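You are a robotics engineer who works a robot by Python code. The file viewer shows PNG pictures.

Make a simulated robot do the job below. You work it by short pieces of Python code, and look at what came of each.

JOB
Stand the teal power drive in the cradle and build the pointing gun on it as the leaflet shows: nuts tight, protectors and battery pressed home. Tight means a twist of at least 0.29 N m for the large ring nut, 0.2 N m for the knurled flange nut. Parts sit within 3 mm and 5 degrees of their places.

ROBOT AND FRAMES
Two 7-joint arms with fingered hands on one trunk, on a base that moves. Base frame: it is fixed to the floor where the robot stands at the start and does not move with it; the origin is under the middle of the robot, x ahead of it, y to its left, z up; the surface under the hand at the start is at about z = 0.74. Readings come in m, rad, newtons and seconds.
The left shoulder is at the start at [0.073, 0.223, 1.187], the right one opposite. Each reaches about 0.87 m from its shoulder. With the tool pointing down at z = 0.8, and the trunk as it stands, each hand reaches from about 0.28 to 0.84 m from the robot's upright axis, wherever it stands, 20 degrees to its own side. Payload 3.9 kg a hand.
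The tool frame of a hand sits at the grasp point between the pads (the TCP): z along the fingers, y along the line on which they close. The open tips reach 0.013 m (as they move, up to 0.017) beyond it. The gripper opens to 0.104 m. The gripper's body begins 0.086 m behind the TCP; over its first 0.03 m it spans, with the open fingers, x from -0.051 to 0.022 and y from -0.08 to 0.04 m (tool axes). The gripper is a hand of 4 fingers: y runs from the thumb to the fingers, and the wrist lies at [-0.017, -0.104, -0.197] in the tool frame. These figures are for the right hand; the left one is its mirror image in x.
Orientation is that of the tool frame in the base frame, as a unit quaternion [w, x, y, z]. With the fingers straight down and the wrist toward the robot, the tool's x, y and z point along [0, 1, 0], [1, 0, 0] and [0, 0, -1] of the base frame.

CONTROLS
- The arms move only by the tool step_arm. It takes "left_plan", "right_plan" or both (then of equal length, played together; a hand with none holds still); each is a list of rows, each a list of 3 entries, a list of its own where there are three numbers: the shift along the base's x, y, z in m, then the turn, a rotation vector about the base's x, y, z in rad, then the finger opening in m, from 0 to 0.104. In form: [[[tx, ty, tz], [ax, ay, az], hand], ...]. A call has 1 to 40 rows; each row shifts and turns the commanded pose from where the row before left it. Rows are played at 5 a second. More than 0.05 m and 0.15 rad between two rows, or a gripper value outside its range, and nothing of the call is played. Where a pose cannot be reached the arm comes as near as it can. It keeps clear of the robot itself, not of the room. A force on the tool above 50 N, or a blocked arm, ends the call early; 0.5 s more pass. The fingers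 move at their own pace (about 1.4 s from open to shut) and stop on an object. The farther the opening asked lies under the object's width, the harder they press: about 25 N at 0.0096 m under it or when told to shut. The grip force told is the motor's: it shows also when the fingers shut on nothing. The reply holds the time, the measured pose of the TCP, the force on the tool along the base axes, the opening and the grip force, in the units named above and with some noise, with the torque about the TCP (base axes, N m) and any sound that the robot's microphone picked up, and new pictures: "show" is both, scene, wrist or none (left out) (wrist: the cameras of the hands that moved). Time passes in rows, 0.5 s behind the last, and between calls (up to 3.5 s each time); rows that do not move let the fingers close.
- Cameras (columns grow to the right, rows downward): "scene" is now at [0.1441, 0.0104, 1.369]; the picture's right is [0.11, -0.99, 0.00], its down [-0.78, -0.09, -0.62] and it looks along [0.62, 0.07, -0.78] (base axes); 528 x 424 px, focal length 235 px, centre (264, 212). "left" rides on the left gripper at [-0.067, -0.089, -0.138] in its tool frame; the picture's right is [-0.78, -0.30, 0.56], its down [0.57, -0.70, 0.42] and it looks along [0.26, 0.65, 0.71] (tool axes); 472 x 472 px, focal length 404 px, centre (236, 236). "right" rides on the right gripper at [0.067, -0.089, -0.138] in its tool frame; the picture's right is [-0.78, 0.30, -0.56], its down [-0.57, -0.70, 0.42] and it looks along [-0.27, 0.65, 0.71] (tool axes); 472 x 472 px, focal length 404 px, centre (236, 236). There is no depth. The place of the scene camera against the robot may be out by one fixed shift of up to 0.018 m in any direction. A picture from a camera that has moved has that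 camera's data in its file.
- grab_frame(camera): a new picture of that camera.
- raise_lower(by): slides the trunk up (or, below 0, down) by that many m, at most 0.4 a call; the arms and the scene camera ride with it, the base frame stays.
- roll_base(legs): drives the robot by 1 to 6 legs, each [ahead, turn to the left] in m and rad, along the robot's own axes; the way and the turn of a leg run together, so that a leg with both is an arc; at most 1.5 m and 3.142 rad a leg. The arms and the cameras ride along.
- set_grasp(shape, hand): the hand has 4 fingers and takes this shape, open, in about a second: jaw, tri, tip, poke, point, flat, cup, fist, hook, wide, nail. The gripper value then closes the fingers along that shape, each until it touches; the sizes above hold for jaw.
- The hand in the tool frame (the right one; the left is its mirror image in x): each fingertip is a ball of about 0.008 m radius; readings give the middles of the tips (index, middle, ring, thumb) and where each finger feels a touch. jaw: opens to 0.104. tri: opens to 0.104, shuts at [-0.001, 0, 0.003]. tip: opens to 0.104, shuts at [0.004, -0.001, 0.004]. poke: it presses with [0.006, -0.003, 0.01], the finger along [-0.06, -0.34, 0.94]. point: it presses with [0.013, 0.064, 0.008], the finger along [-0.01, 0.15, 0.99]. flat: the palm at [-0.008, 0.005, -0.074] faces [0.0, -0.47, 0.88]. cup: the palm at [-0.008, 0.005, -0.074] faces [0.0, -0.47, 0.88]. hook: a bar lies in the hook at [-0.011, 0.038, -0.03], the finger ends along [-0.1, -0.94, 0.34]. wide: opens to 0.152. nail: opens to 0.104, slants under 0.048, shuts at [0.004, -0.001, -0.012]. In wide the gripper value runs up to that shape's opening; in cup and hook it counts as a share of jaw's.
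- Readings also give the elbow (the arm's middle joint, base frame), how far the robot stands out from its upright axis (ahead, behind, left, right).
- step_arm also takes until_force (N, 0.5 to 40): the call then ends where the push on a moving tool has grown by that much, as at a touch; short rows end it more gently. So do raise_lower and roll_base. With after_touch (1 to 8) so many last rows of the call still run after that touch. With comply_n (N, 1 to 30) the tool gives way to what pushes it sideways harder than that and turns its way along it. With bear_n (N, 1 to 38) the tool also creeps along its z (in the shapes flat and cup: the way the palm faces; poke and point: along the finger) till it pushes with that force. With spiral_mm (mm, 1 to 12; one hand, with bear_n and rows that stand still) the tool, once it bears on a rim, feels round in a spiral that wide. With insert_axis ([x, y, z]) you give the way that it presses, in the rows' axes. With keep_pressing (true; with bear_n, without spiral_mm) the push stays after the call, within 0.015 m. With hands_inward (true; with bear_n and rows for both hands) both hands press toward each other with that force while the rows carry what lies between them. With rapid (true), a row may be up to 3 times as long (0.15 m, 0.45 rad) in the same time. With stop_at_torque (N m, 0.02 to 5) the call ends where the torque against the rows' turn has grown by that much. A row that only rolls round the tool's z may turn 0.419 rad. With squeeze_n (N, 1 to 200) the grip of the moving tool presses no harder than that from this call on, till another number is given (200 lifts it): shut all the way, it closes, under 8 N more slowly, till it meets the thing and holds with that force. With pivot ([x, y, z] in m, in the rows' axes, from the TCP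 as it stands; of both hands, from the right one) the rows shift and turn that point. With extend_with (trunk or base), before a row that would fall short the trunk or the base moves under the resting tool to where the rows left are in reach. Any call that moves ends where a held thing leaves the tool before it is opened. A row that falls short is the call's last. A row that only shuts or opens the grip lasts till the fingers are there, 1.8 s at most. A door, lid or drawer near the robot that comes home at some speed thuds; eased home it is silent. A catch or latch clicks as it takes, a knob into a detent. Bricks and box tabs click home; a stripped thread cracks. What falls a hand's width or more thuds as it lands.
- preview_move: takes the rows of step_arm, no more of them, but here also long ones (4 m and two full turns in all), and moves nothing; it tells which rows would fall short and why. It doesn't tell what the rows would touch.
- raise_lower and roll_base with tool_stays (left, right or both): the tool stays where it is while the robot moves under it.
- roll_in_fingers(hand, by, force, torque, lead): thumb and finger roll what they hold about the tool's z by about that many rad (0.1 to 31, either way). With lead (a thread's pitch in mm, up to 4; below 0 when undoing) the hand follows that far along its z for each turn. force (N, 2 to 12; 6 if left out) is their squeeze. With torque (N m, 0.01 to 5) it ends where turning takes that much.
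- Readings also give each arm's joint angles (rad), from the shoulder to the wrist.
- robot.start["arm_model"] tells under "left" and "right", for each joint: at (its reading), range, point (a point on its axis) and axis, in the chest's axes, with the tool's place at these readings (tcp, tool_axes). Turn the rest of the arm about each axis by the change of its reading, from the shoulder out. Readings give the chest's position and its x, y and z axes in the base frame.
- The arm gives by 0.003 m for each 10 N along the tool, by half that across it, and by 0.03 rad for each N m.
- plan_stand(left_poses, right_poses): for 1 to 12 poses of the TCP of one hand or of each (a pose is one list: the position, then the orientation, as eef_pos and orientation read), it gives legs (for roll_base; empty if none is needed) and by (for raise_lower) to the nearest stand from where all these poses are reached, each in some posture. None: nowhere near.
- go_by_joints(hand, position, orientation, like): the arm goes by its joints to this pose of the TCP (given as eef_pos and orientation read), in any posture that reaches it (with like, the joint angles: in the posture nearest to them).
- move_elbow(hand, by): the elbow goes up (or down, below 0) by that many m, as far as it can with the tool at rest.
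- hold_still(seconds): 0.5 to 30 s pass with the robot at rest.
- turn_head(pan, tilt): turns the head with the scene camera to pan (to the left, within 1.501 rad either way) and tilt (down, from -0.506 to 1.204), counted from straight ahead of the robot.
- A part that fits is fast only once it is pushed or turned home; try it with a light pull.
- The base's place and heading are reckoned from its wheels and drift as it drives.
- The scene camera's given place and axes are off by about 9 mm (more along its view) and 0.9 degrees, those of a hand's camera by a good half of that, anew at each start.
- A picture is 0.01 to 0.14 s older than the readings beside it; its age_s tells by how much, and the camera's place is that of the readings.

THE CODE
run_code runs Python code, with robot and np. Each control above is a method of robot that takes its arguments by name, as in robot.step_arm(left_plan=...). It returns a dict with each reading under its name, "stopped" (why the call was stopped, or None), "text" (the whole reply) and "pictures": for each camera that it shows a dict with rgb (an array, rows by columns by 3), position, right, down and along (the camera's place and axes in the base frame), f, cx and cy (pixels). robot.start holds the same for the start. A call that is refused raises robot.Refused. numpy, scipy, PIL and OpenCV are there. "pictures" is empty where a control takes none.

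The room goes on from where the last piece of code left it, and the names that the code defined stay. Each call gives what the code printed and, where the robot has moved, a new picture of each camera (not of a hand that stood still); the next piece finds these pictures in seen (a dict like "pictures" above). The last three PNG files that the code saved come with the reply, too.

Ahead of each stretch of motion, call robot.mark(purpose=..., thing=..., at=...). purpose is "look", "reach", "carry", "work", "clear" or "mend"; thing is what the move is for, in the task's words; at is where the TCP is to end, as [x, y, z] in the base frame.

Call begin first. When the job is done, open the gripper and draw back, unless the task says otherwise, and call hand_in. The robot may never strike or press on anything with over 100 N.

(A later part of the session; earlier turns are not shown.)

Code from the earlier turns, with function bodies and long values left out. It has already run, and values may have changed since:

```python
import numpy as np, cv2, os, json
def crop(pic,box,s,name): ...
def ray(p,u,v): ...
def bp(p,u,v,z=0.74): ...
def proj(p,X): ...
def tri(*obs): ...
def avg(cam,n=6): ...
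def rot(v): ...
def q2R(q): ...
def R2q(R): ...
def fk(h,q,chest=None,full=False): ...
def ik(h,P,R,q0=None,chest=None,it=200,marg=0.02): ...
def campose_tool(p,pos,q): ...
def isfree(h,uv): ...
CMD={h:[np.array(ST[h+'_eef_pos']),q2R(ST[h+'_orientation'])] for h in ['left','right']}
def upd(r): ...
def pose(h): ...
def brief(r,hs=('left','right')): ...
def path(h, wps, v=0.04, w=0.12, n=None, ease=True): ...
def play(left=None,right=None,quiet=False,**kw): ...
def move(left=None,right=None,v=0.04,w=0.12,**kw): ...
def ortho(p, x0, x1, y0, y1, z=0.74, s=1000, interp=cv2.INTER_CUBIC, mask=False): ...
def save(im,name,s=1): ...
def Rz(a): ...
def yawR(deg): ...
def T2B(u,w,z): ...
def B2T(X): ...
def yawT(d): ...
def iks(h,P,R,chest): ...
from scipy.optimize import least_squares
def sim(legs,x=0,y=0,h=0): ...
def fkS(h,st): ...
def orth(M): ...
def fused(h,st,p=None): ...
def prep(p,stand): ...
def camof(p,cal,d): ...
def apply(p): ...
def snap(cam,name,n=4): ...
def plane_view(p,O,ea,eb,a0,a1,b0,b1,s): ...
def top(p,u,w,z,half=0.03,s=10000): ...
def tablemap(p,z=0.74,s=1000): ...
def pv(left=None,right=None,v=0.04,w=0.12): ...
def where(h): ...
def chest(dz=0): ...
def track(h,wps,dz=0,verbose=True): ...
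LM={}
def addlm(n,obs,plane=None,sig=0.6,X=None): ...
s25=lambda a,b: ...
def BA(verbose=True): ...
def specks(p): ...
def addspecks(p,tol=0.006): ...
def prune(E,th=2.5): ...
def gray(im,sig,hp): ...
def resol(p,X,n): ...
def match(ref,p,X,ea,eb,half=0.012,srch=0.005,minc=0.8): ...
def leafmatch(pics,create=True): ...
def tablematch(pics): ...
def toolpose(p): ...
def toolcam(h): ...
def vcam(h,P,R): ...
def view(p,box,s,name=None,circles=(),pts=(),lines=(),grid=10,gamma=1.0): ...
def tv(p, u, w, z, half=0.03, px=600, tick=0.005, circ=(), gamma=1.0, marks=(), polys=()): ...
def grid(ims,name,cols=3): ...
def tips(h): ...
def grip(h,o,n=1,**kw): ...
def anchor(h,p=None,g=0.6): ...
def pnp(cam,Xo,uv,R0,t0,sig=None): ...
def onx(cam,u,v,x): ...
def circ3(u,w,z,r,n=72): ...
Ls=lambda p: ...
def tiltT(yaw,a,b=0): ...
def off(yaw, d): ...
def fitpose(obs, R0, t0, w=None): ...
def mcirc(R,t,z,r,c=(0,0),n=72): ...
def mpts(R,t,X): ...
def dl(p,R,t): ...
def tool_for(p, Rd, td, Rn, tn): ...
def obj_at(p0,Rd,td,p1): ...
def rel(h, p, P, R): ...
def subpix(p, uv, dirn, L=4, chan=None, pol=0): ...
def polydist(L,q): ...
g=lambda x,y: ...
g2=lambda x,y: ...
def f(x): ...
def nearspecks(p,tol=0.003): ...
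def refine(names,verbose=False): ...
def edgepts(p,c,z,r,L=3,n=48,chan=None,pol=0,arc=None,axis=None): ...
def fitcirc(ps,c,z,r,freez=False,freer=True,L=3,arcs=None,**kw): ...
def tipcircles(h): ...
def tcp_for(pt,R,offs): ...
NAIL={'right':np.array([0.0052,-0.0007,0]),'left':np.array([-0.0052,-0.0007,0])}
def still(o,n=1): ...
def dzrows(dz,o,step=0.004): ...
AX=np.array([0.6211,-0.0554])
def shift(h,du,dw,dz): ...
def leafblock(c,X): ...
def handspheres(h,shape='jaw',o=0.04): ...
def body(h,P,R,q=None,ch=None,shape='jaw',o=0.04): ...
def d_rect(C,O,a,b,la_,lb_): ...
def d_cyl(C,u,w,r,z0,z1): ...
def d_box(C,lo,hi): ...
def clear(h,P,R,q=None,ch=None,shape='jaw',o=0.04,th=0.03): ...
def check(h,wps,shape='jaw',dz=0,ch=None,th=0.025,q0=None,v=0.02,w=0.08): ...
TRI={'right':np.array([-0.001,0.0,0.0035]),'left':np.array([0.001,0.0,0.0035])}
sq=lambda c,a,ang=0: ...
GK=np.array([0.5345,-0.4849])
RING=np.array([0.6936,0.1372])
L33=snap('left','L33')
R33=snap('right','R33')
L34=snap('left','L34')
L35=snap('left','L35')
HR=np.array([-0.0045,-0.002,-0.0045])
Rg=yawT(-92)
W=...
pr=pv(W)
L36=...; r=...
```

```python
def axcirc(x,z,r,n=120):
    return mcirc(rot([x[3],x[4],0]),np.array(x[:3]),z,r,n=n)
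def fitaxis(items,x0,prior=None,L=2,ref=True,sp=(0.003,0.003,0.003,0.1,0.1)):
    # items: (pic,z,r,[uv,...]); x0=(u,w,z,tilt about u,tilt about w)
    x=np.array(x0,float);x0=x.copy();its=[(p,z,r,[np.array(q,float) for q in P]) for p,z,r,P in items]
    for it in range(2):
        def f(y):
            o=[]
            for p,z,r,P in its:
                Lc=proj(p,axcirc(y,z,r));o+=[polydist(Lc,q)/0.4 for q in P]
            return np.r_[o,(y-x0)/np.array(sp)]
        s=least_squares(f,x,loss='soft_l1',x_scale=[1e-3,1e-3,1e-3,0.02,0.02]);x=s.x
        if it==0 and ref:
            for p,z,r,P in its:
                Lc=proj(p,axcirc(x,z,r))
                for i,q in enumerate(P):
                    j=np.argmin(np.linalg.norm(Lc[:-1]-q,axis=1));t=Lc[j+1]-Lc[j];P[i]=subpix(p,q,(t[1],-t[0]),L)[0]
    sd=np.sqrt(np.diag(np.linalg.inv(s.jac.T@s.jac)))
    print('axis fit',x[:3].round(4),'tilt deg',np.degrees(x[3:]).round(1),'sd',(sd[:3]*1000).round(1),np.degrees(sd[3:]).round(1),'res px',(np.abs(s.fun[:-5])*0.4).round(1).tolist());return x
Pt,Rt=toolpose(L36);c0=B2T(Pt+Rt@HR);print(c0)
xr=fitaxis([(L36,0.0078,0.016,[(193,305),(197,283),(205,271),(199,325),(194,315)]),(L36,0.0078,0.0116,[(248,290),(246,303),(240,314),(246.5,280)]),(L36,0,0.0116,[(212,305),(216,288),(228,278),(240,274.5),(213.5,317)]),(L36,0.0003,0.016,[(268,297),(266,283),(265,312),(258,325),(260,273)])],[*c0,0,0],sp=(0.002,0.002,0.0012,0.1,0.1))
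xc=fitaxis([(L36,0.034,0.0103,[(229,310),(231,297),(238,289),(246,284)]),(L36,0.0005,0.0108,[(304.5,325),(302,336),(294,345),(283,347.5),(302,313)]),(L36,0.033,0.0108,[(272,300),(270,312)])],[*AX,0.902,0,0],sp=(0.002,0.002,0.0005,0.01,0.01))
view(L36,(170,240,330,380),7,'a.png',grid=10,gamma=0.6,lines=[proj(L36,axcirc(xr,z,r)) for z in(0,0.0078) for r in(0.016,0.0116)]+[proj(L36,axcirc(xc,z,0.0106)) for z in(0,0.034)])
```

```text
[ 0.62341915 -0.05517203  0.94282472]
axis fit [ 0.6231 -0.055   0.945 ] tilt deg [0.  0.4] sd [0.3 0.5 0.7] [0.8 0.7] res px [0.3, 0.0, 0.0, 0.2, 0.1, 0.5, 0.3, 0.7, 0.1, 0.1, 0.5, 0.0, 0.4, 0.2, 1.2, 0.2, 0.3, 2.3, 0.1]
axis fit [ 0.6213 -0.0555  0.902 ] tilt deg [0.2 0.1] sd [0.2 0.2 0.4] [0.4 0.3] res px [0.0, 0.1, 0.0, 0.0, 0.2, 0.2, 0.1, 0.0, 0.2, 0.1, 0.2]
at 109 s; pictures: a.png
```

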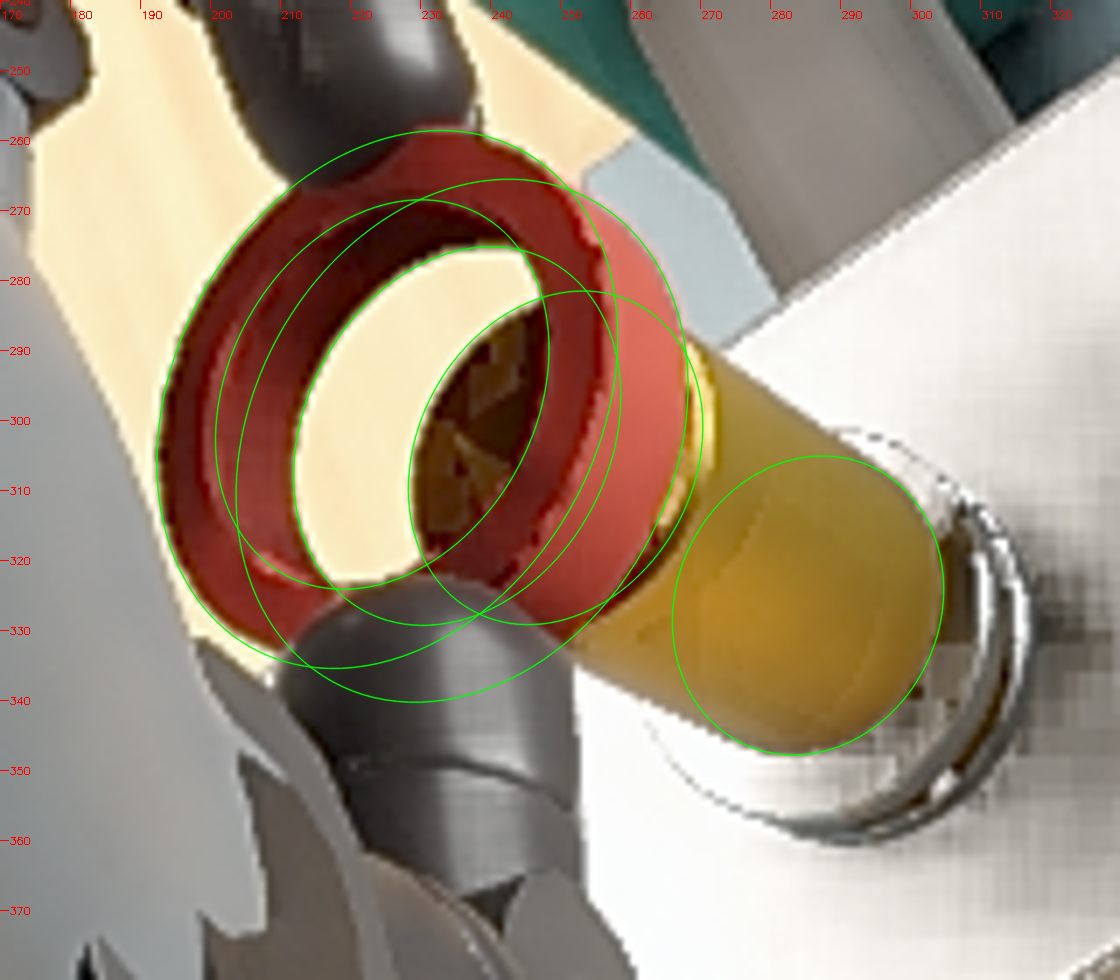

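```python
robot.mark(purpose='carry',thing='red seal ring',at=shift('left',-0.0018,-0.0005,-0.044).tolist())
r=play(left=[[T2B(-0.0018,-0.0005,-0.002).tolist(),[0,0,0],0.0]]+dzrows(-0.012,0.0,0.003)+dzrows(-0.034,0.0,0.005),until_force=2.5)
L37=snap('left','L37');d=B2T(toolpose(L37)[0]-toolpose(L36)[0]);print(d,'ring',xr[:3]+d)
view(L37,(150,220,330,400),5,'a.png',grid=10,gamma=0.6,lines=[proj(L37,axcirc([*AX,0.901,0,0],z,0.016)) for z in(0,0.0078)])
```

```text
left meas-cmd mm [ 0.4 -0.8 38.5] rad [ 0.005  0.007 -0.003]
t 110.9 stopped: stopped in row 5 (left hand): the force on the tool changed by as much as was asked; the commanded pose now lies on the row's line, as far along as the tool got
  left P [0.6202, 0.0898, 0.931] F [0.3, 0.5, -1.2] T [0.0, -0.01, -0.01] open 0.0249 grip 5.2 q [0.76, 1.56, -1.05, 1.93, -0.96, 0.99, 1.81]
   left_touch : [[-0.0082, 0.0139, -0.011], None, None, [-0.0021, -0.0171, -0.0109]]
   left joints allow a turn about the tool's z of : [5.236, -0.698]
   stopped in row 5 (left hand) : the force on the tool changed by as much as was asked; the commanded pose now lies on the row's line, as far along as the tool got
[-0.00354814 -0.00084808 -0.00744848] ring [ 0.61954298 -0.05587073  0.93753329]
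at 111 s; pictures: scene, left, a.png
```

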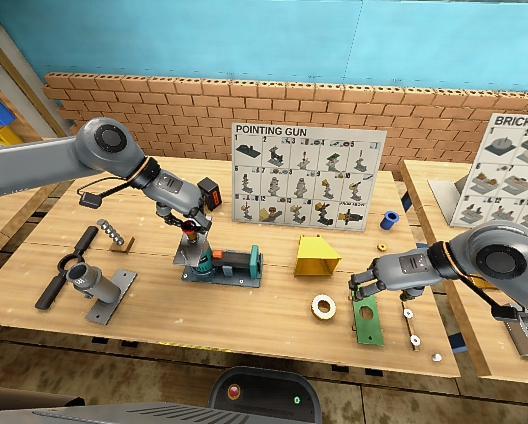

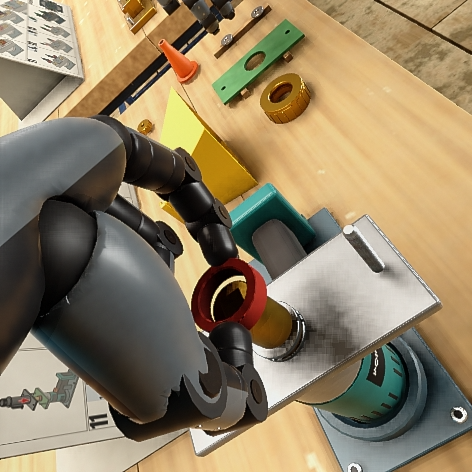

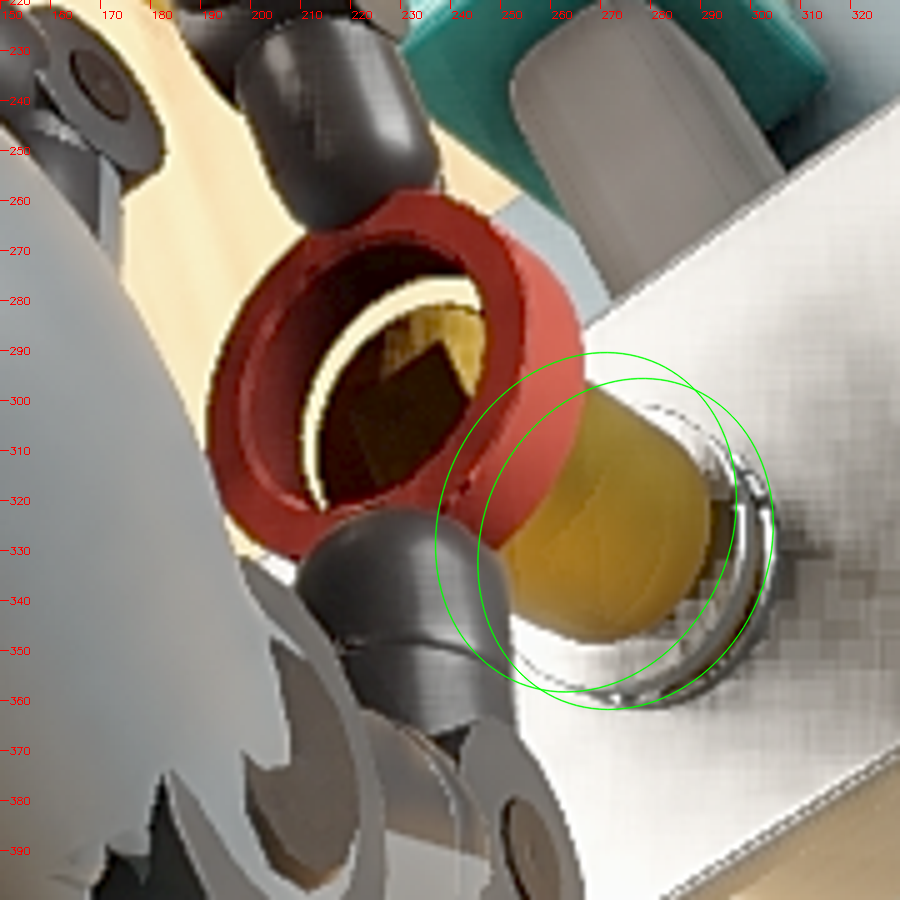

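```python
L38=snap('left','L38')
print('picture change after settling',np.abs(L38['rgb'].astype(int)-L37['rgb'])[300:460,330:460].mean())
xr2=fitaxis([(L38,0.0078,0.016,[(191.5,305),(195,283),(204,271),(197,325),(192.5,315)]),(L38,0.0078,0.0116,[(247.5,290),(245.5,303),(239,314),(245.5,280)]),(L38,0,0.0116,[(210.5,305),(215,288),(227,278),(239,275),(212,317)]),(L38,0.0003,0.016,[(267,297),(265.5,283),(264,312),(257,324)])],[0.6195,-0.0559,0.9375,0,0],sp=(0.002,0.002,0.0005,0.1,0.1))
xc2=fitaxis([(L38,0.034,0.0103,[(213.5,310),(216,297),(224,286),(238,281)]),(L38,0.0005,0.0108,[(292,325),(289.5,336),(281,346),(270,348.5),(290,313)])],[*AX,0.902,0,0],sp=(0.002,0.002,0.0005,0.01,0.01))
d=xc2[:2]-xr2[:2];print(d)
if np.linalg.norm(d)<0.003:
    robot.mark(purpose='mend',thing='red seal ring',at=shift('left',d[0],d[1],-0.037).tolist())
    r=play(left=[[T2B(d[0],d[1],0.0005).tolist(),[0,0,0],0.0]]+still(0.0,1)+dzrows(-0.006,0.0,0.002)+dzrows(-0.034,0.0,0.005),until_force=3)
    L39=snap('left','L39');d=B2T(toolpose(L39)[0]-toolpose(L38)[0]);print(d,'ring',xr2[:3]+d)
    view(L39,(150,220,330,400),5,'a.png',grid=10,gamma=0.6,lines=[proj(L39,axcirc([*AX,0.901,0,0],z,0.016)) for z in(0,0.0078)])
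```

```text
picture change after settling 0.8944711538461538
axis fit [ 0.62   -0.0562  0.9376] tilt deg [ 1.4 -1. ] sd [0.2 0.3 0.4] [0.6 0.6] res px [0.0, 0.3, 0.0, 0.1, 0.3, 0.8, 0.3, 0.1, 0.1, 0.2, 0.5, 0.1, 0.3, 0.1, 1.7, 0.2, 0.2, 0.1]
axis fit [ 0.6212 -0.0559  0.9022] tilt deg [ 0.4 -0.1] sd [0.2 0.3 0.5] [0.5 0.4] res px [0.2, 0.1, 0.1, 0.4, 0.0, 0.3, 1.5, 0.1, 0.0]
[0.00125532 0.00037167]
left meas-cmd mm [-0.5  1.3 39.2] rad [0. 0. 0.]
t 112.5 stopped: stopped in row 5 (left hand): the force on the tool changed by as much as was asked; the commanded pose now lies on the row's line, as far along as the tool got
  left P [0.6208, 0.0918, 0.9307] F [-0.2, 0.2, 0.1] T [0.02, 0.01, -0.04] open 0.0249 grip 5.2 q [0.76, 1.55, -1.05, 1.93, -0.96, 1.0, 1.81]
   left_touch : [[-0.0083, 0.0137, -0.0106], None, None, [-0.0028, -0.0169, -0.0109]]
   left joints allow a turn about the tool's z of : [5.236, -0.698]
   stopped in row 5 (left hand) : the force on the tool changed by as much as was asked; the commanded pose now lies on the row's line, as far along as the tool got
[ 0.00135969  0.00142117 -0.00084803] ring [ 0.62134426 -0.05480175  0.93678081]
at 113 s; pictures: scene, a.png
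```

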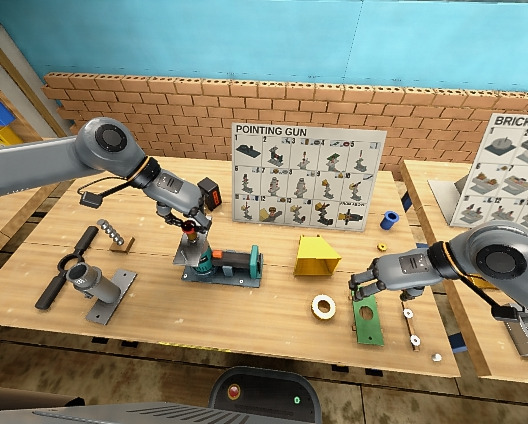

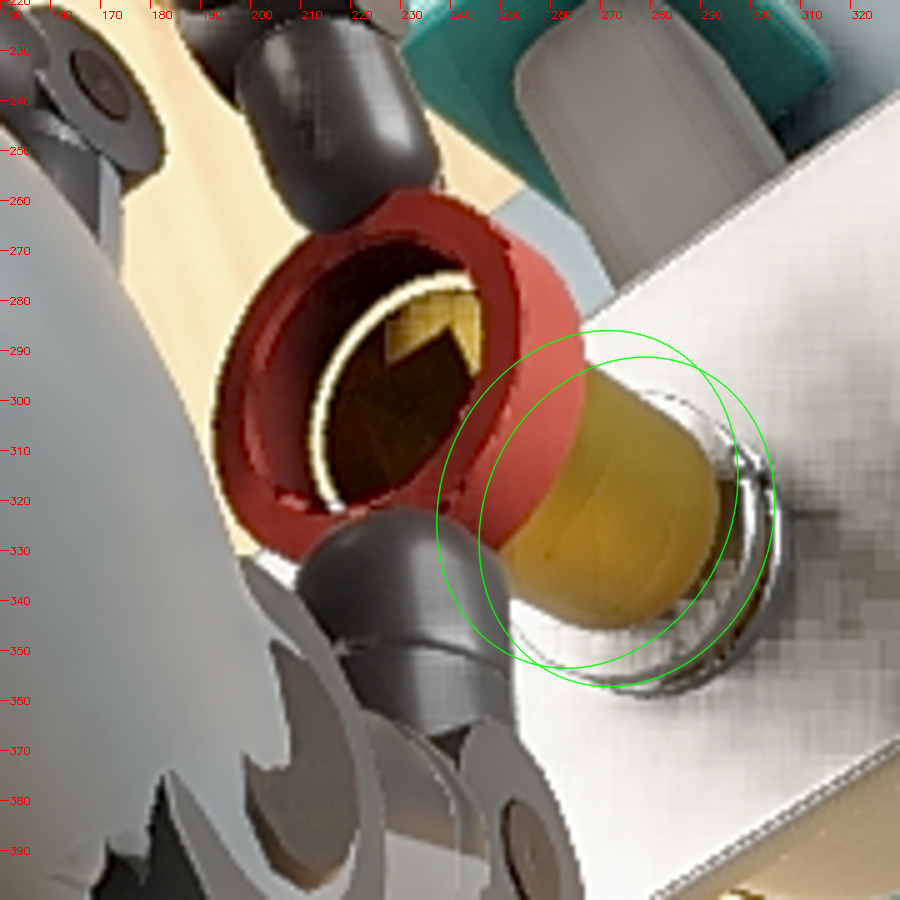

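```python
robot.mark(purpose='mend',thing='red seal ring',at=shift('left',-0.0006,-0.0005,-0.036).tolist())
r=play(left=[[T2B(-0.0006,-0.0006,0.0003).tolist(),[0,0,0],0.0]]+still(0.0,1)+dzrows(-0.006,0.0,0.0015)+dzrows(-0.034,0.0,0.005),until_force=3.5)
L40=snap('left','L40');d=B2T(toolpose(L40)[0]-toolpose(L38)[0]);print(d,'ring',xr2[:3]+d)
grid([view(p,(180,245,320,370),6.5,grid=10,gamma=0.6) for p in(L39,L40)],'a.png',2)
```

```text
left meas-cmd mm [ 0.4 -1.7 39.8] rad [0. 0. 0.]
t 114.0 stopped: stopped in row 5 (left hand): the force on the tool changed by as much as was asked; the commanded pose now lies on the row's line, as far along as the tool got
  left P [0.6208, 0.0894, 0.9308] F [0.2, 1.0, 1.2] T [0.03, 0.02, 0.04] open 0.0257 grip 4.9 q [0.76, 1.55, -1.05, 1.93, -0.96, 0.99, 1.81]
   left_touch : [[-0.0078, 0.0143, -0.011], None, None, [-0.0017, -0.0169, -0.0116]]
   left joints allow a turn about the tool's z of : [5.236, -0.698]
   stopped in row 5 (left hand) : the force on the tool changed by as much as was asked; the commanded pose now lies on the row's line, as far along as the tool got
[ 2.29900796e-04  7.08153409e-05 -6.91646958e-04] ring [ 0.62021448 -0.0561521   0.93693719]
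at 114 s; pictures: scene, a.png
```

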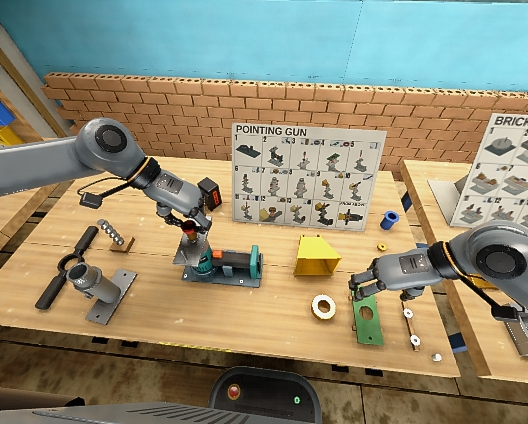

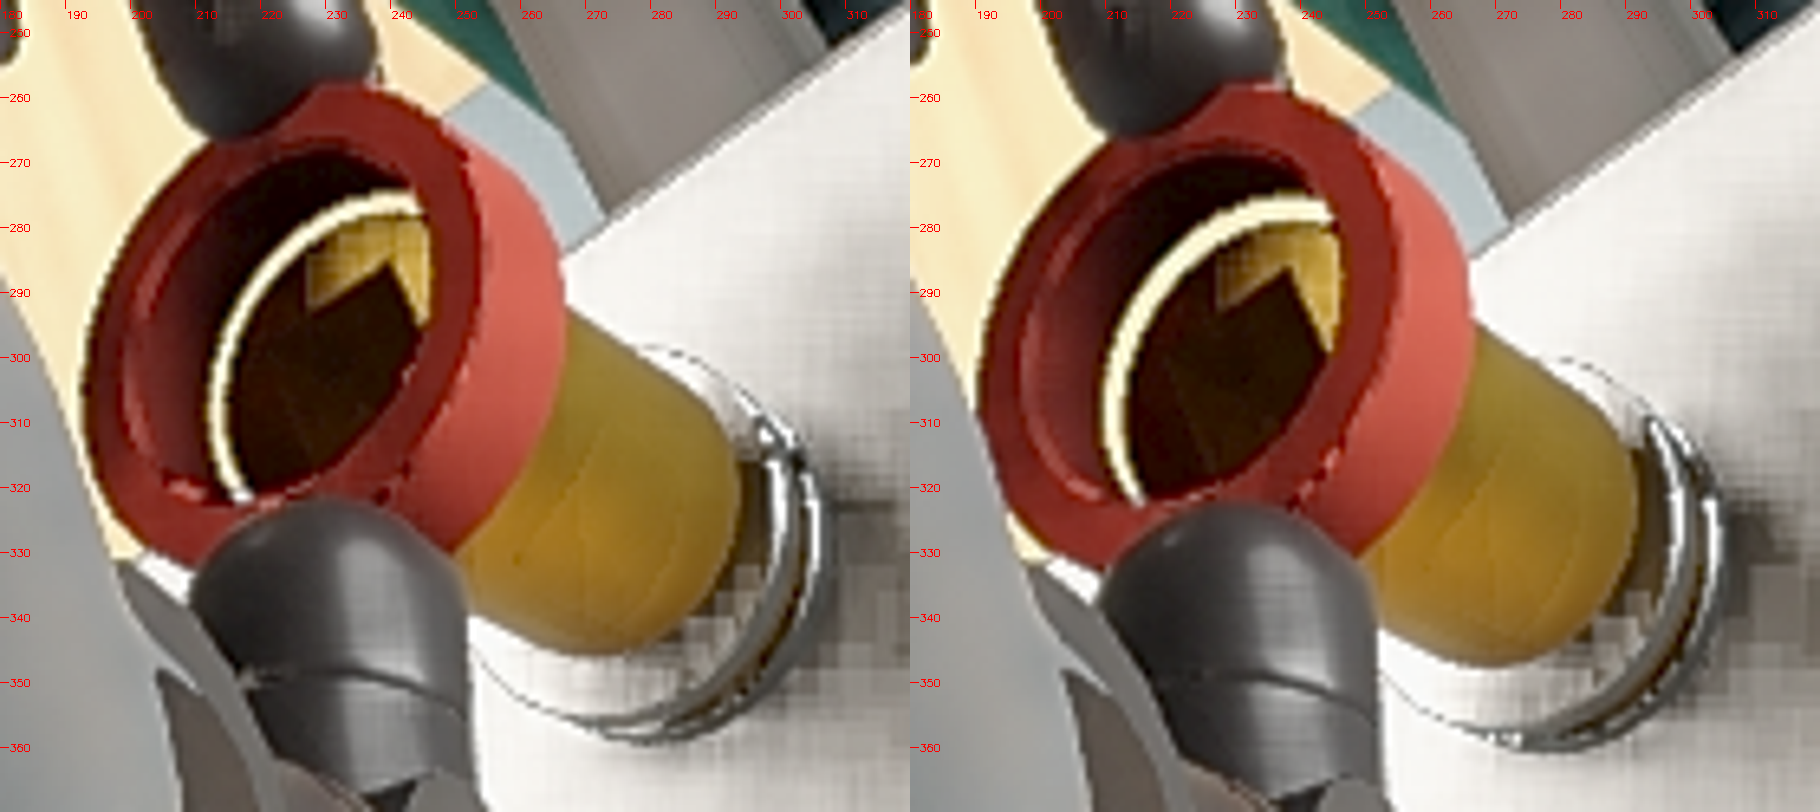

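```python
robot.mark(purpose='work',thing='red seal ring',at=shift('left',0.0008,0.0005,-0.036).tolist())
r=play(left=still(0.0,2),bear_n=3,spiral_mm=2,squeeze_n=9);print(r['text'][:600])
L41=snap('left','L41');d=B2T(toolpose(L41)[0]-toolpose(L38)[0]);print(d,'ring',xr2[:3]+d)
view(L41,(150,220,330,400),5,'a.png',grid=10,gamma=0.6,lines=[proj(L41,axcirc([*AX,0.901,0,0],z,0.016)) for z in(0,0.0078)])
```

```text
left meas-cmd mm [ -0.3   2.7 -26.1] rad [0. 0. 0.]
t 126.3 stopped: stopped in row 2 (left hand): it sank and bears again, or is held from two sides; the commanded pose is now the measured one
  left P [0.6205, 0.0921, 0.9047] F [1.0, -0.2, 1.2] T [0.03, -0.01, 0.01] open 0.026 grip 8.6 q [0.73, 1.52, -1.07, 1.9, -0.99, 0.96, 1.78]
   left_mean force : [-0.11, 0.23, 1.03]
   left_touch : [[-0.007, 0.014, -0.0101], [0.0062, 0.002, -0.031], None, [-0.0015, -0.0171, -0.0126]]
   right_mean force : [0.01, -0.05, 0.01]
   left joints allow a turn about the tool's z of : [5.236, -0.698]
   the left tool went since the first touch : [0.0005, 0.0013, -0.0259]
   stopped in row 2 (left hand) : it sank and bears again, or is held from two sides; the commanded pose is now the measured one
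clock: 126.3
left_eef_pos: [0.6205, 0.0921, 0.9047]
left_orientation: [-0.003, 0.995, 0.1, -0.003]
left_contact_force: [1.0, -0.2, 1.2]
left_mean force: [-0.11, 0.23, 1.03]
left_wrist_torque: [0.03, -0.01, 0.01]
left_opening: 0.026
left_gripper_force: 8.6
left_shape: nail
left_fingertips: [[-0.0088, 0.0183, -0.0116], [0.011, -0.0019, -0.0573], [0.0299, -0.005, -0.0641], [-0.0009, -0.023, -0.012]]
left_touch: [[-0.007, 0.014, -0.0101], [0.0062, 0.002, -0.031], -, [-0.0015, -0.0171, -0.0126]]
left_joint angles: [0.73, 1.515, -1.072, 1.899, -0.991, 0.962, 1.78]
left_elbow: [0.3114, 0.3254, 1.1885
[ 0.00086413  0.00165068 -0.02701913] ring [ 0.6208487  -0.05457224  0.91060971]
at 126 s; pictures: scene, left, a.png
```

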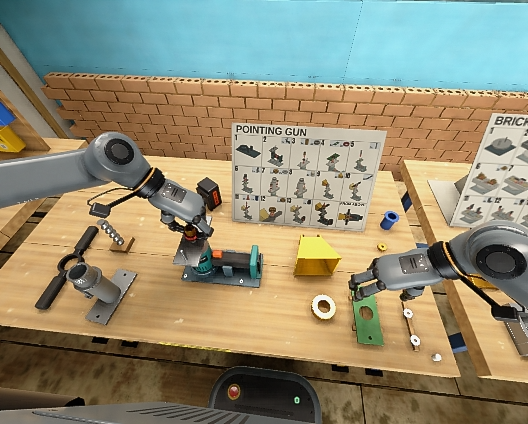

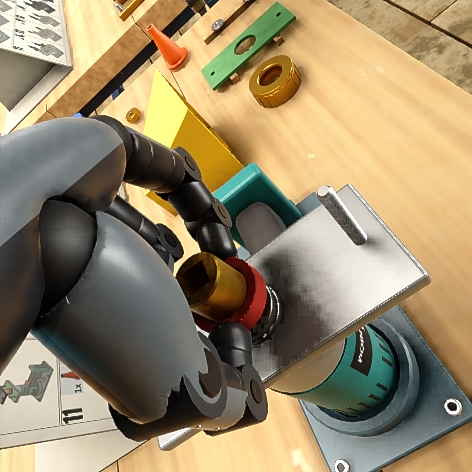

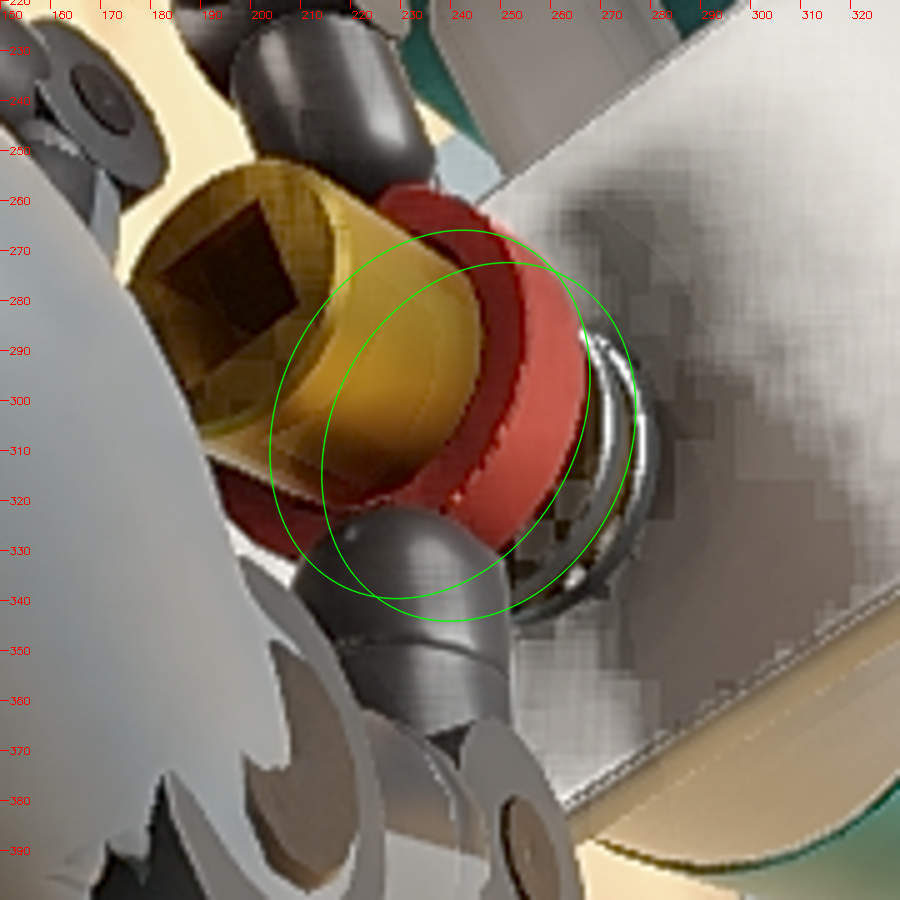

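```python
robot.mark(purpose='clear',thing='red seal ring',at=shift('left',0,0,0.07).tolist())
r=play(left=[[[0,0,0.0015],[0,0,0],0.036]]+still(0.036,2),squeeze_n=200)
r=move(left=[(shift('left',0,0.003,0.06),None,0.04)],v=0.02)
L42=snap('left','L42')
view(L42,(220,270,360,400),6,'a.png',grid=10,gamma=0.6,lines=[proj(L42,axcirc([*AX,0.9005,0,0],z,0.016)) for z in(0,0.0078)])
```

```text
left meas-cmd mm [ 2.6 -0.3 -1.8] rad [-0.002 -0.     0.   ]
t 127.4 stopped: None
  left P [0.6231, 0.0918, 0.9044] F [1.8, -0.1, 1.9] T [-0.01, 0.0, 0.0] open 0.0355 grip 0.0 q [0.73, 1.52, -1.07, 1.9, -0.99, 0.96, 1.78]
   left_mean force : [-0.09, 0.31, 0.54]
   left_touch : [None, [0.0052, 0.0021, -0.03], None, None]
   right_mean force : [0.14, -0.05, 0.02]
   left joints allow a turn about the tool's z of : [5.236, -0.698]
left meas-cmd mm [ 0.1 -1.8 -1.4] rad [0. 0. 0.]
t 128.8 stopped: None
  left P [0.6199, 0.0932, 0.9648] F [-1.0, -0.4, -0.4] T [-0.02, -0.01, -0.06] open 0.039 grip 0.1 q [0.79, 1.6, -1.0, 1.95, -0.92, 1.05, 1.83]
   left joints allow a turn about the tool's z of : [5.236, -0.873]
at 129 s; pictures: scene, left, a.png
```

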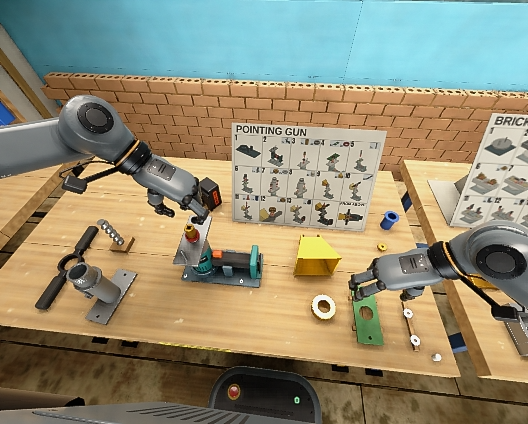

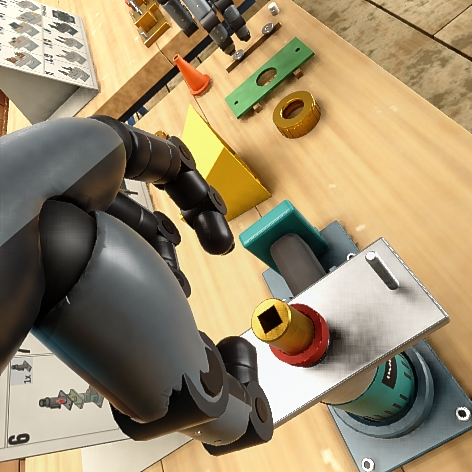

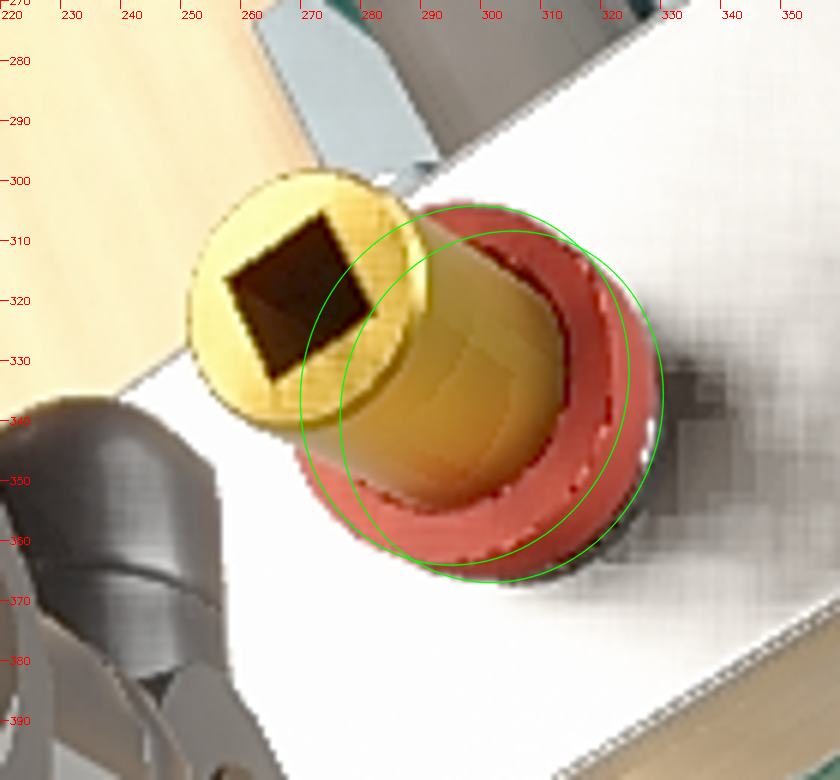

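```python
GK=np.array([0.5342,-0.4851]);Rg=yawT(90.2)
WR=[(tcp_for((*GK,0.79),Rg,TRI['right']),Rg,0.075),(tcp_for((*GK,0.754),Rg,TRI['right']),Rg,0.072)]
AUG=np.array([0.6566,0.209])
WL=[(T2B(0.64,0.08,0.975),yawT(-92),0.06),(T2B(0.655,0.19,0.955),yawT(-90),0.06)]
check('right',WR,'tri');check('left',WL,'nail');pr=pv(WL,WR)
if pr['text'].startswith('every'):
    robot.mark(purpose='reach',thing='green gasket',at=WR[-1][0].tolist())
    r=move(left=WL,right=WR,v=0.025)
    R43=snap('right','R43');L43=snap('left','L43');print(tips('right').round(4))
    grid([view(R43,(0,120,400,472),2.3,grid=20,circles=tipcircles('right')),view(L43,(0,0,472,472),1.9,grid=40)],'a.png',2)
```

```text
right ik 0.0002 q [-0.23, 1.16, -0.36, 2.24, 1.46, -1.04, -1.09] clear {'ringnut': (0.009, [0.544, -0.427, 0.766])}
left ik 0.0003 q [0.64, 1.72, -1.03, 1.37, -0.66, 1.39, 1.2] clear {}
preview 8 rows: every row is in reach
left meas-cmd mm [-0.7 -1.4 -2.2] rad [-0.006 -0.001 -0.001]
right meas-cmd mm [-3.  -0.5  0.2] rad [-0.004  0.003  0.003]
t 131.5 stopped: None
  left P [0.591, 0.3377, 0.9528] F [-0.3, -0.2, -0.7] T [0.03, -0.01, 0.0] open 0.0595 grip 0.0 q [0.61, 1.7, -1.0, 1.36, -0.66, 1.4, 1.2]
  right P [0.6295, -0.3462, 0.7577] F [0.7, 1.1, 0.5] T [0.01, 0.0, -0.03] open 0.0748 grip 0.1 q [-0.23, 1.16, -0.36, 2.24, 1.46, -1.04, -1.09]
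   left joints allow a turn about the tool's z of : [4.538, -1.92]
   right joints allow a turn about the tool's z of : [2.094, -3.665]
[[ 0.5189 -0.4414  0.7546]
 [ 0.5405 -0.4405  0.7538]
 [ 0.5609 -0.4911  0.8112]
 [ 0.5301 -0.5291  0.755 ]]
at 131 s; pictures: scene, right, left, a.png
```

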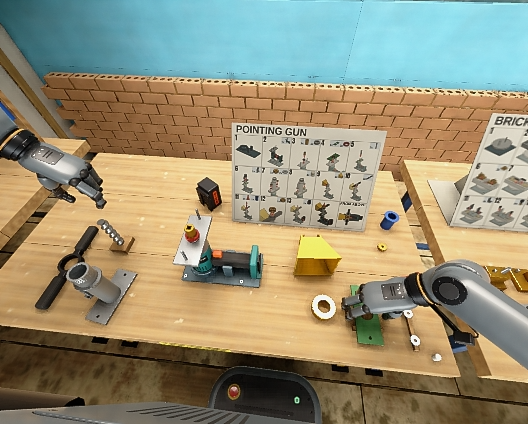

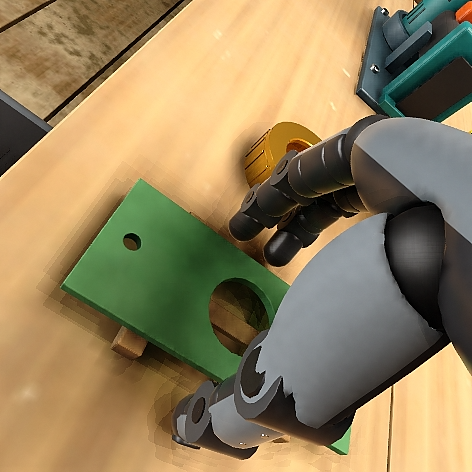

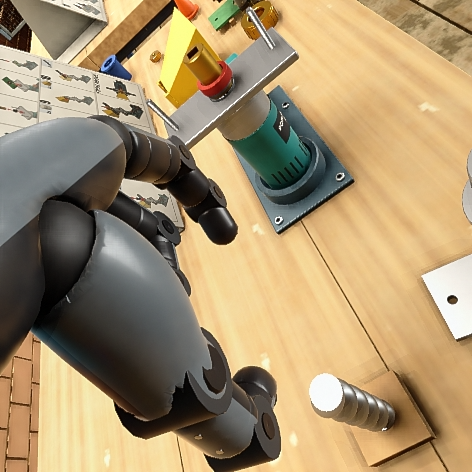

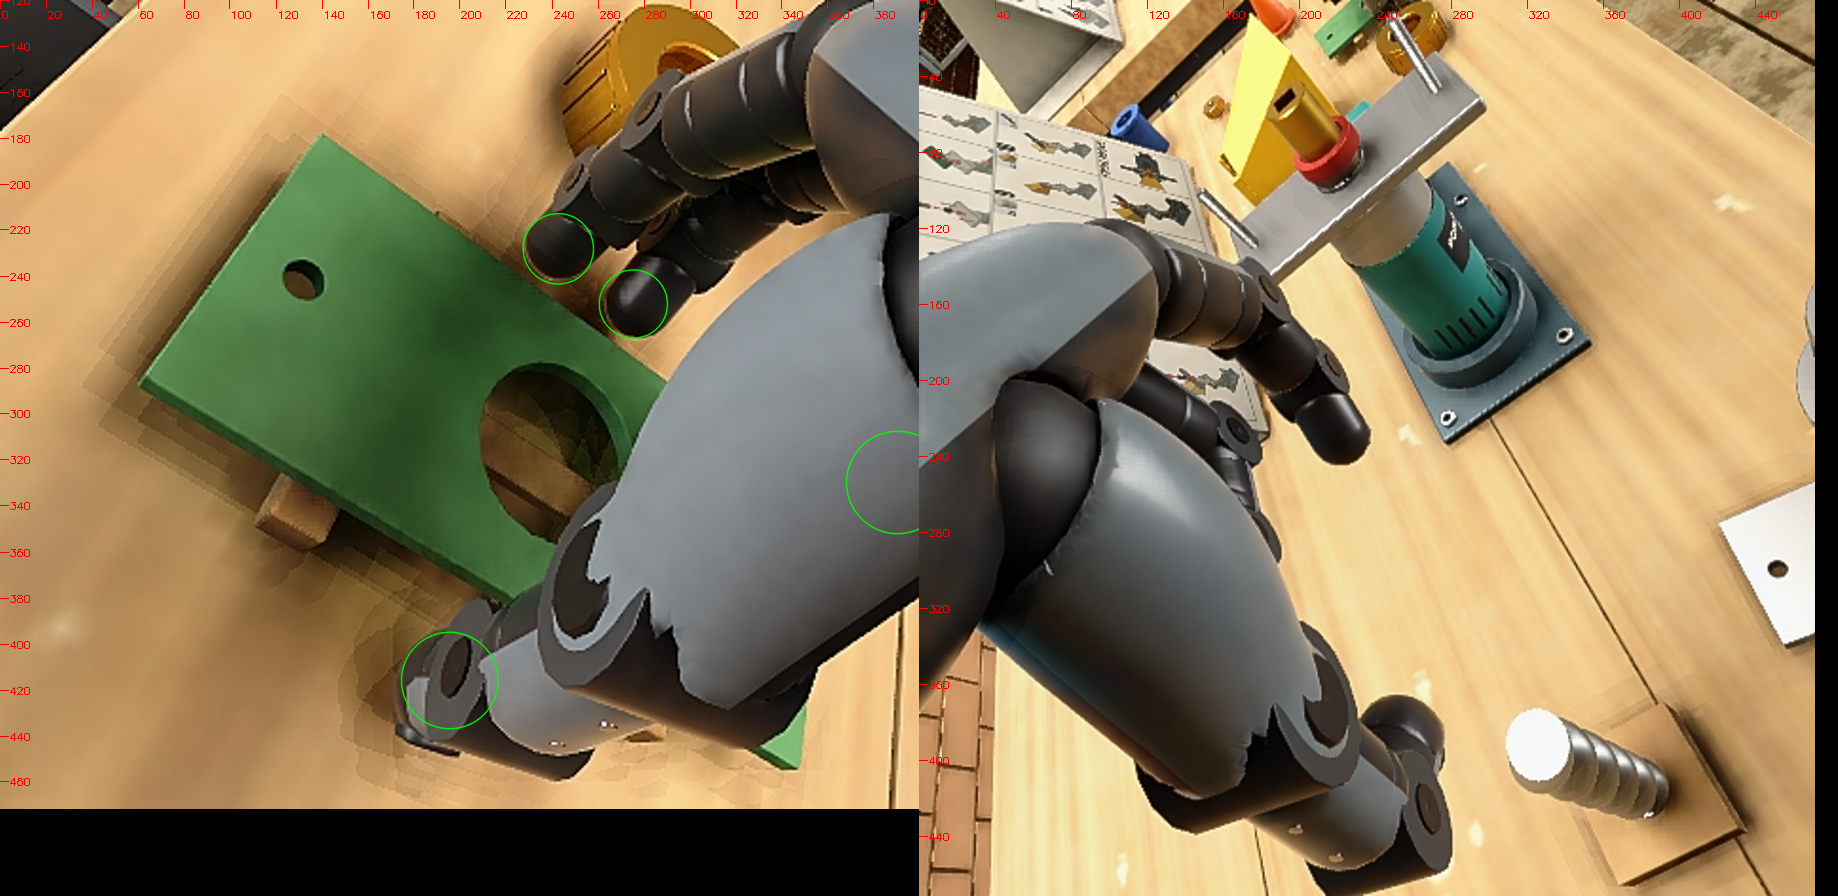

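```python
addlm('gHN',dict(R43=(303.5/2.3,120+280/2.3),R33=(41,310.5)),sig=0.8)
addlm('scNL',dict(L43=((1565-919)/1.9,335/1.9)));addlm('scFL',dict(L43=((1448-919)/1.9,417/1.9)));addlm('barH2',dict(L43=((1778-919)/1.9,568/1.9)))
refine(['R43','L43','R33']);print(B2T(LM['gHN']['X']),B2T(toolpose(R43)[0]))
r=grip('right',0.03,2,squeeze_n=8);print(r['right_fingertips'])
R44=snap('right','R44');anchor('right',R44,1.0)
robot.mark(purpose='carry',thing='green gasket',at=T2B(*AX,0.9).tolist())
r=move(right=[(shift('right',0,0,0.03),None)],v=0.012)
R45=snap('right','R45')
grid([view(p,(40,150,400,472),2.5,grid=20) for p in(R44,R45)],'a.png',2)
```

```text
matches 17 22 pruned 0 {'R43': (4, [0.1, -0.0, -0.0, 0.1, 0.1, 0.0]), 'L43': (29, [-0.0, 0.1, 0.0, 0.0, -0.0, 0.2]), 'R33': (11, [-0.1, 0.3, 0.2, -0.5, -0.4, -0.4])}
[ 0.47815475 -0.48543986  0.75639683] [ 0.53040987 -0.48543788  0.75697992]
right meas-cmd mm [-3.  -0.4  0.3] rad [-0.004  0.003  0.003]
t 133.0 stopped: None
  right P [0.6295, -0.3461, 0.7578] F [0.1, 0.1, 0.3] T [0.03, 0.01, -0.02] open 0.0523 grip 7.8 q [-0.23, 1.16, -0.35, 2.24, 1.46, -1.04, -1.09]
   left_mean force : [0.08, -0.02, -0.05]
   right_mean force : [-0.15, -0.1, -0.16]
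   right_touch : [[0.0101, 0.0267, 0.0043], [-0.0108, 0.0273, 0.0032], None, [0.0, -0.0315, 0.0035]]
   right joints allow a turn about the tool's z of : [2.094, -3.665]
[[0.0111, 0.032, 0.0043], [-0.0115, 0.0322, 0.0038], [-0.0298, -0.0068, -0.0601], [0.0, -0.0384, 0.0025]]
right cmd T [ 0.5306 -0.4853  0.7572] est T [ 0.5306 -0.4853  0.7572]
right meas-cmd mm [ 2.3 -0.1  0.2] rad [ 0.002 -0.001 -0.   ]
t 134.1 stopped: None
  right P [0.6323, -0.3466, 0.7874] F [-0.2, 0.0, 0.7] T [0.01, -0.01, 0.0] open 0.0523 grip 8.4 q [-0.25, 1.21, -0.27, 2.31, 1.52, -1.07, -1.05]
   right_touch : [[0.0098, 0.0275, 0.004], [-0.0117, 0.0271, 0.005], None, [0.0002, -0.031, 0.0024]]
   right joints allow a turn about the tool's z of : [2.269, -3.491]
at 134 s; pictures: scene, right, a.png
```

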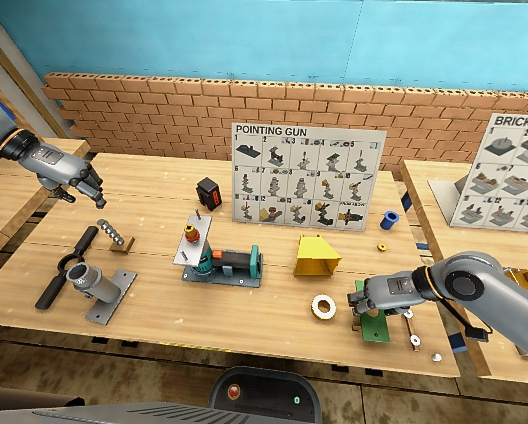

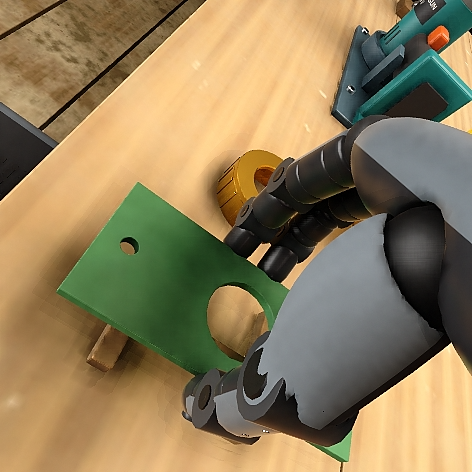

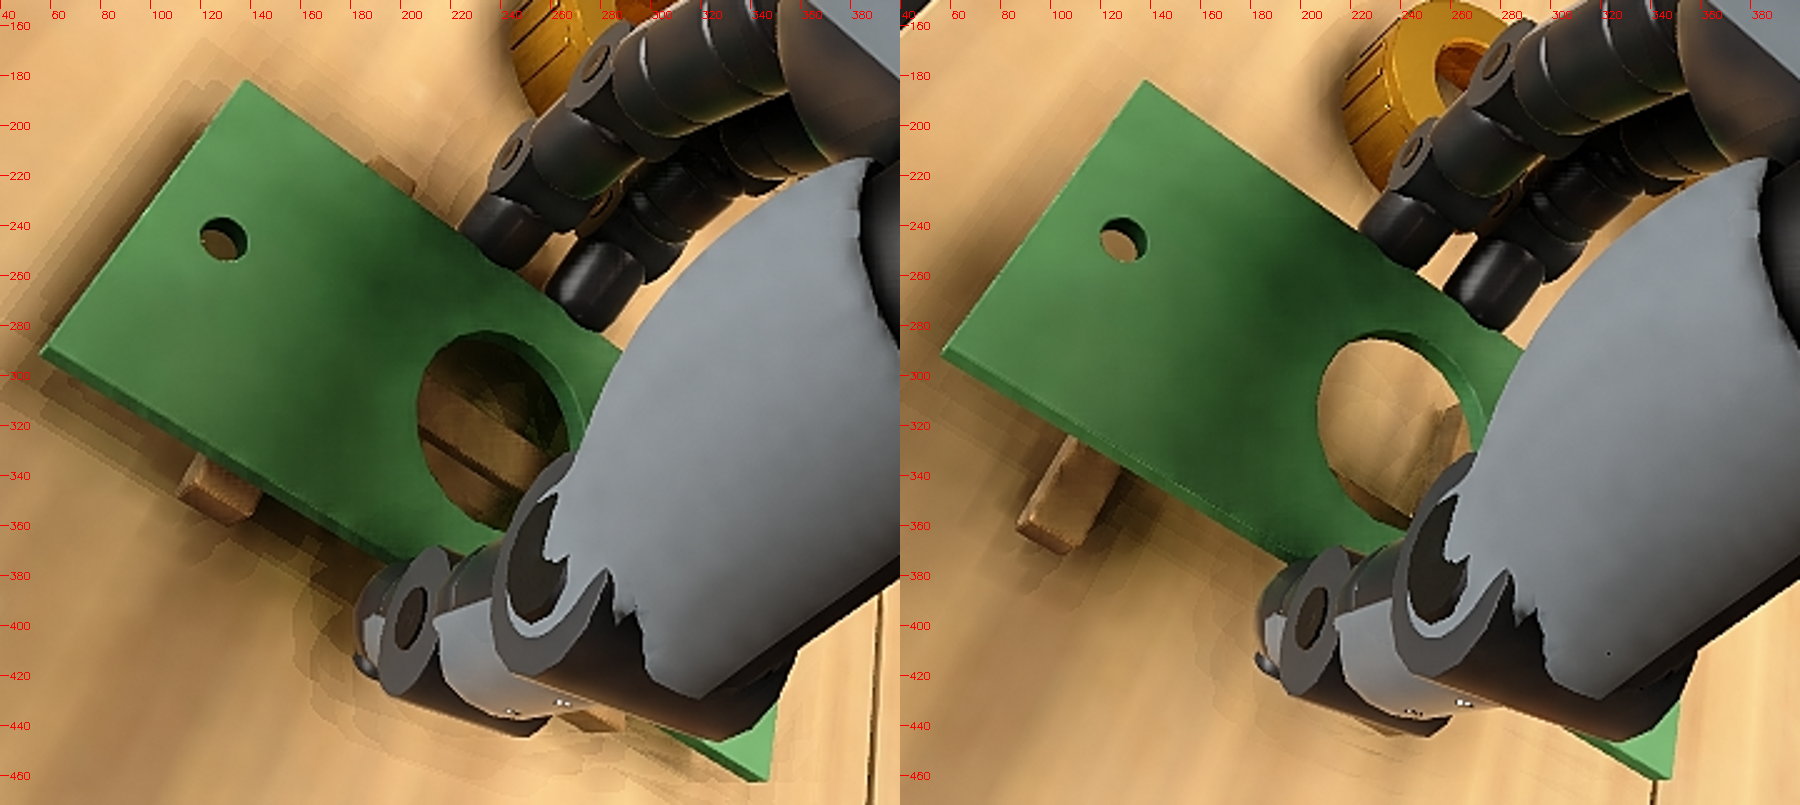

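```python
CMD['right'][0]=CMD['right'][0]+T2B(0.0022,0,0)
zg=0.7564
grid([tv(R44,0.49,-0.487,zg,0.04,600),tv(R44,0.535,-0.487,zg,0.025,600),tv(R44,0.59,-0.50,zg,0.025,600),tv(L43,0.677,-0.055,0.892,0.02,600),tv(L43,0.565,-0.055,0.892,0.02,600),tv(L42,0.565,-0.055,0.892,0.02,600)],'a.png')
h1=fitcirc([R44],(0.478,-0.487),zg,0.0038,L=2,pol=1);h0=fitcirc([R44],(0.534,-0.487),zg,0.0175,L=2,arcs=[(100,260)])
```

```text
circle u,w,z,r [ 0.4784 -0.4873  0.7564  0.0037] n 48 med 0.1
circle u,w,z,r [ 0.5347 -0.4874  0.7564  0.0173] n 21 med 0.16
at 134 s; pictures: a.png
```

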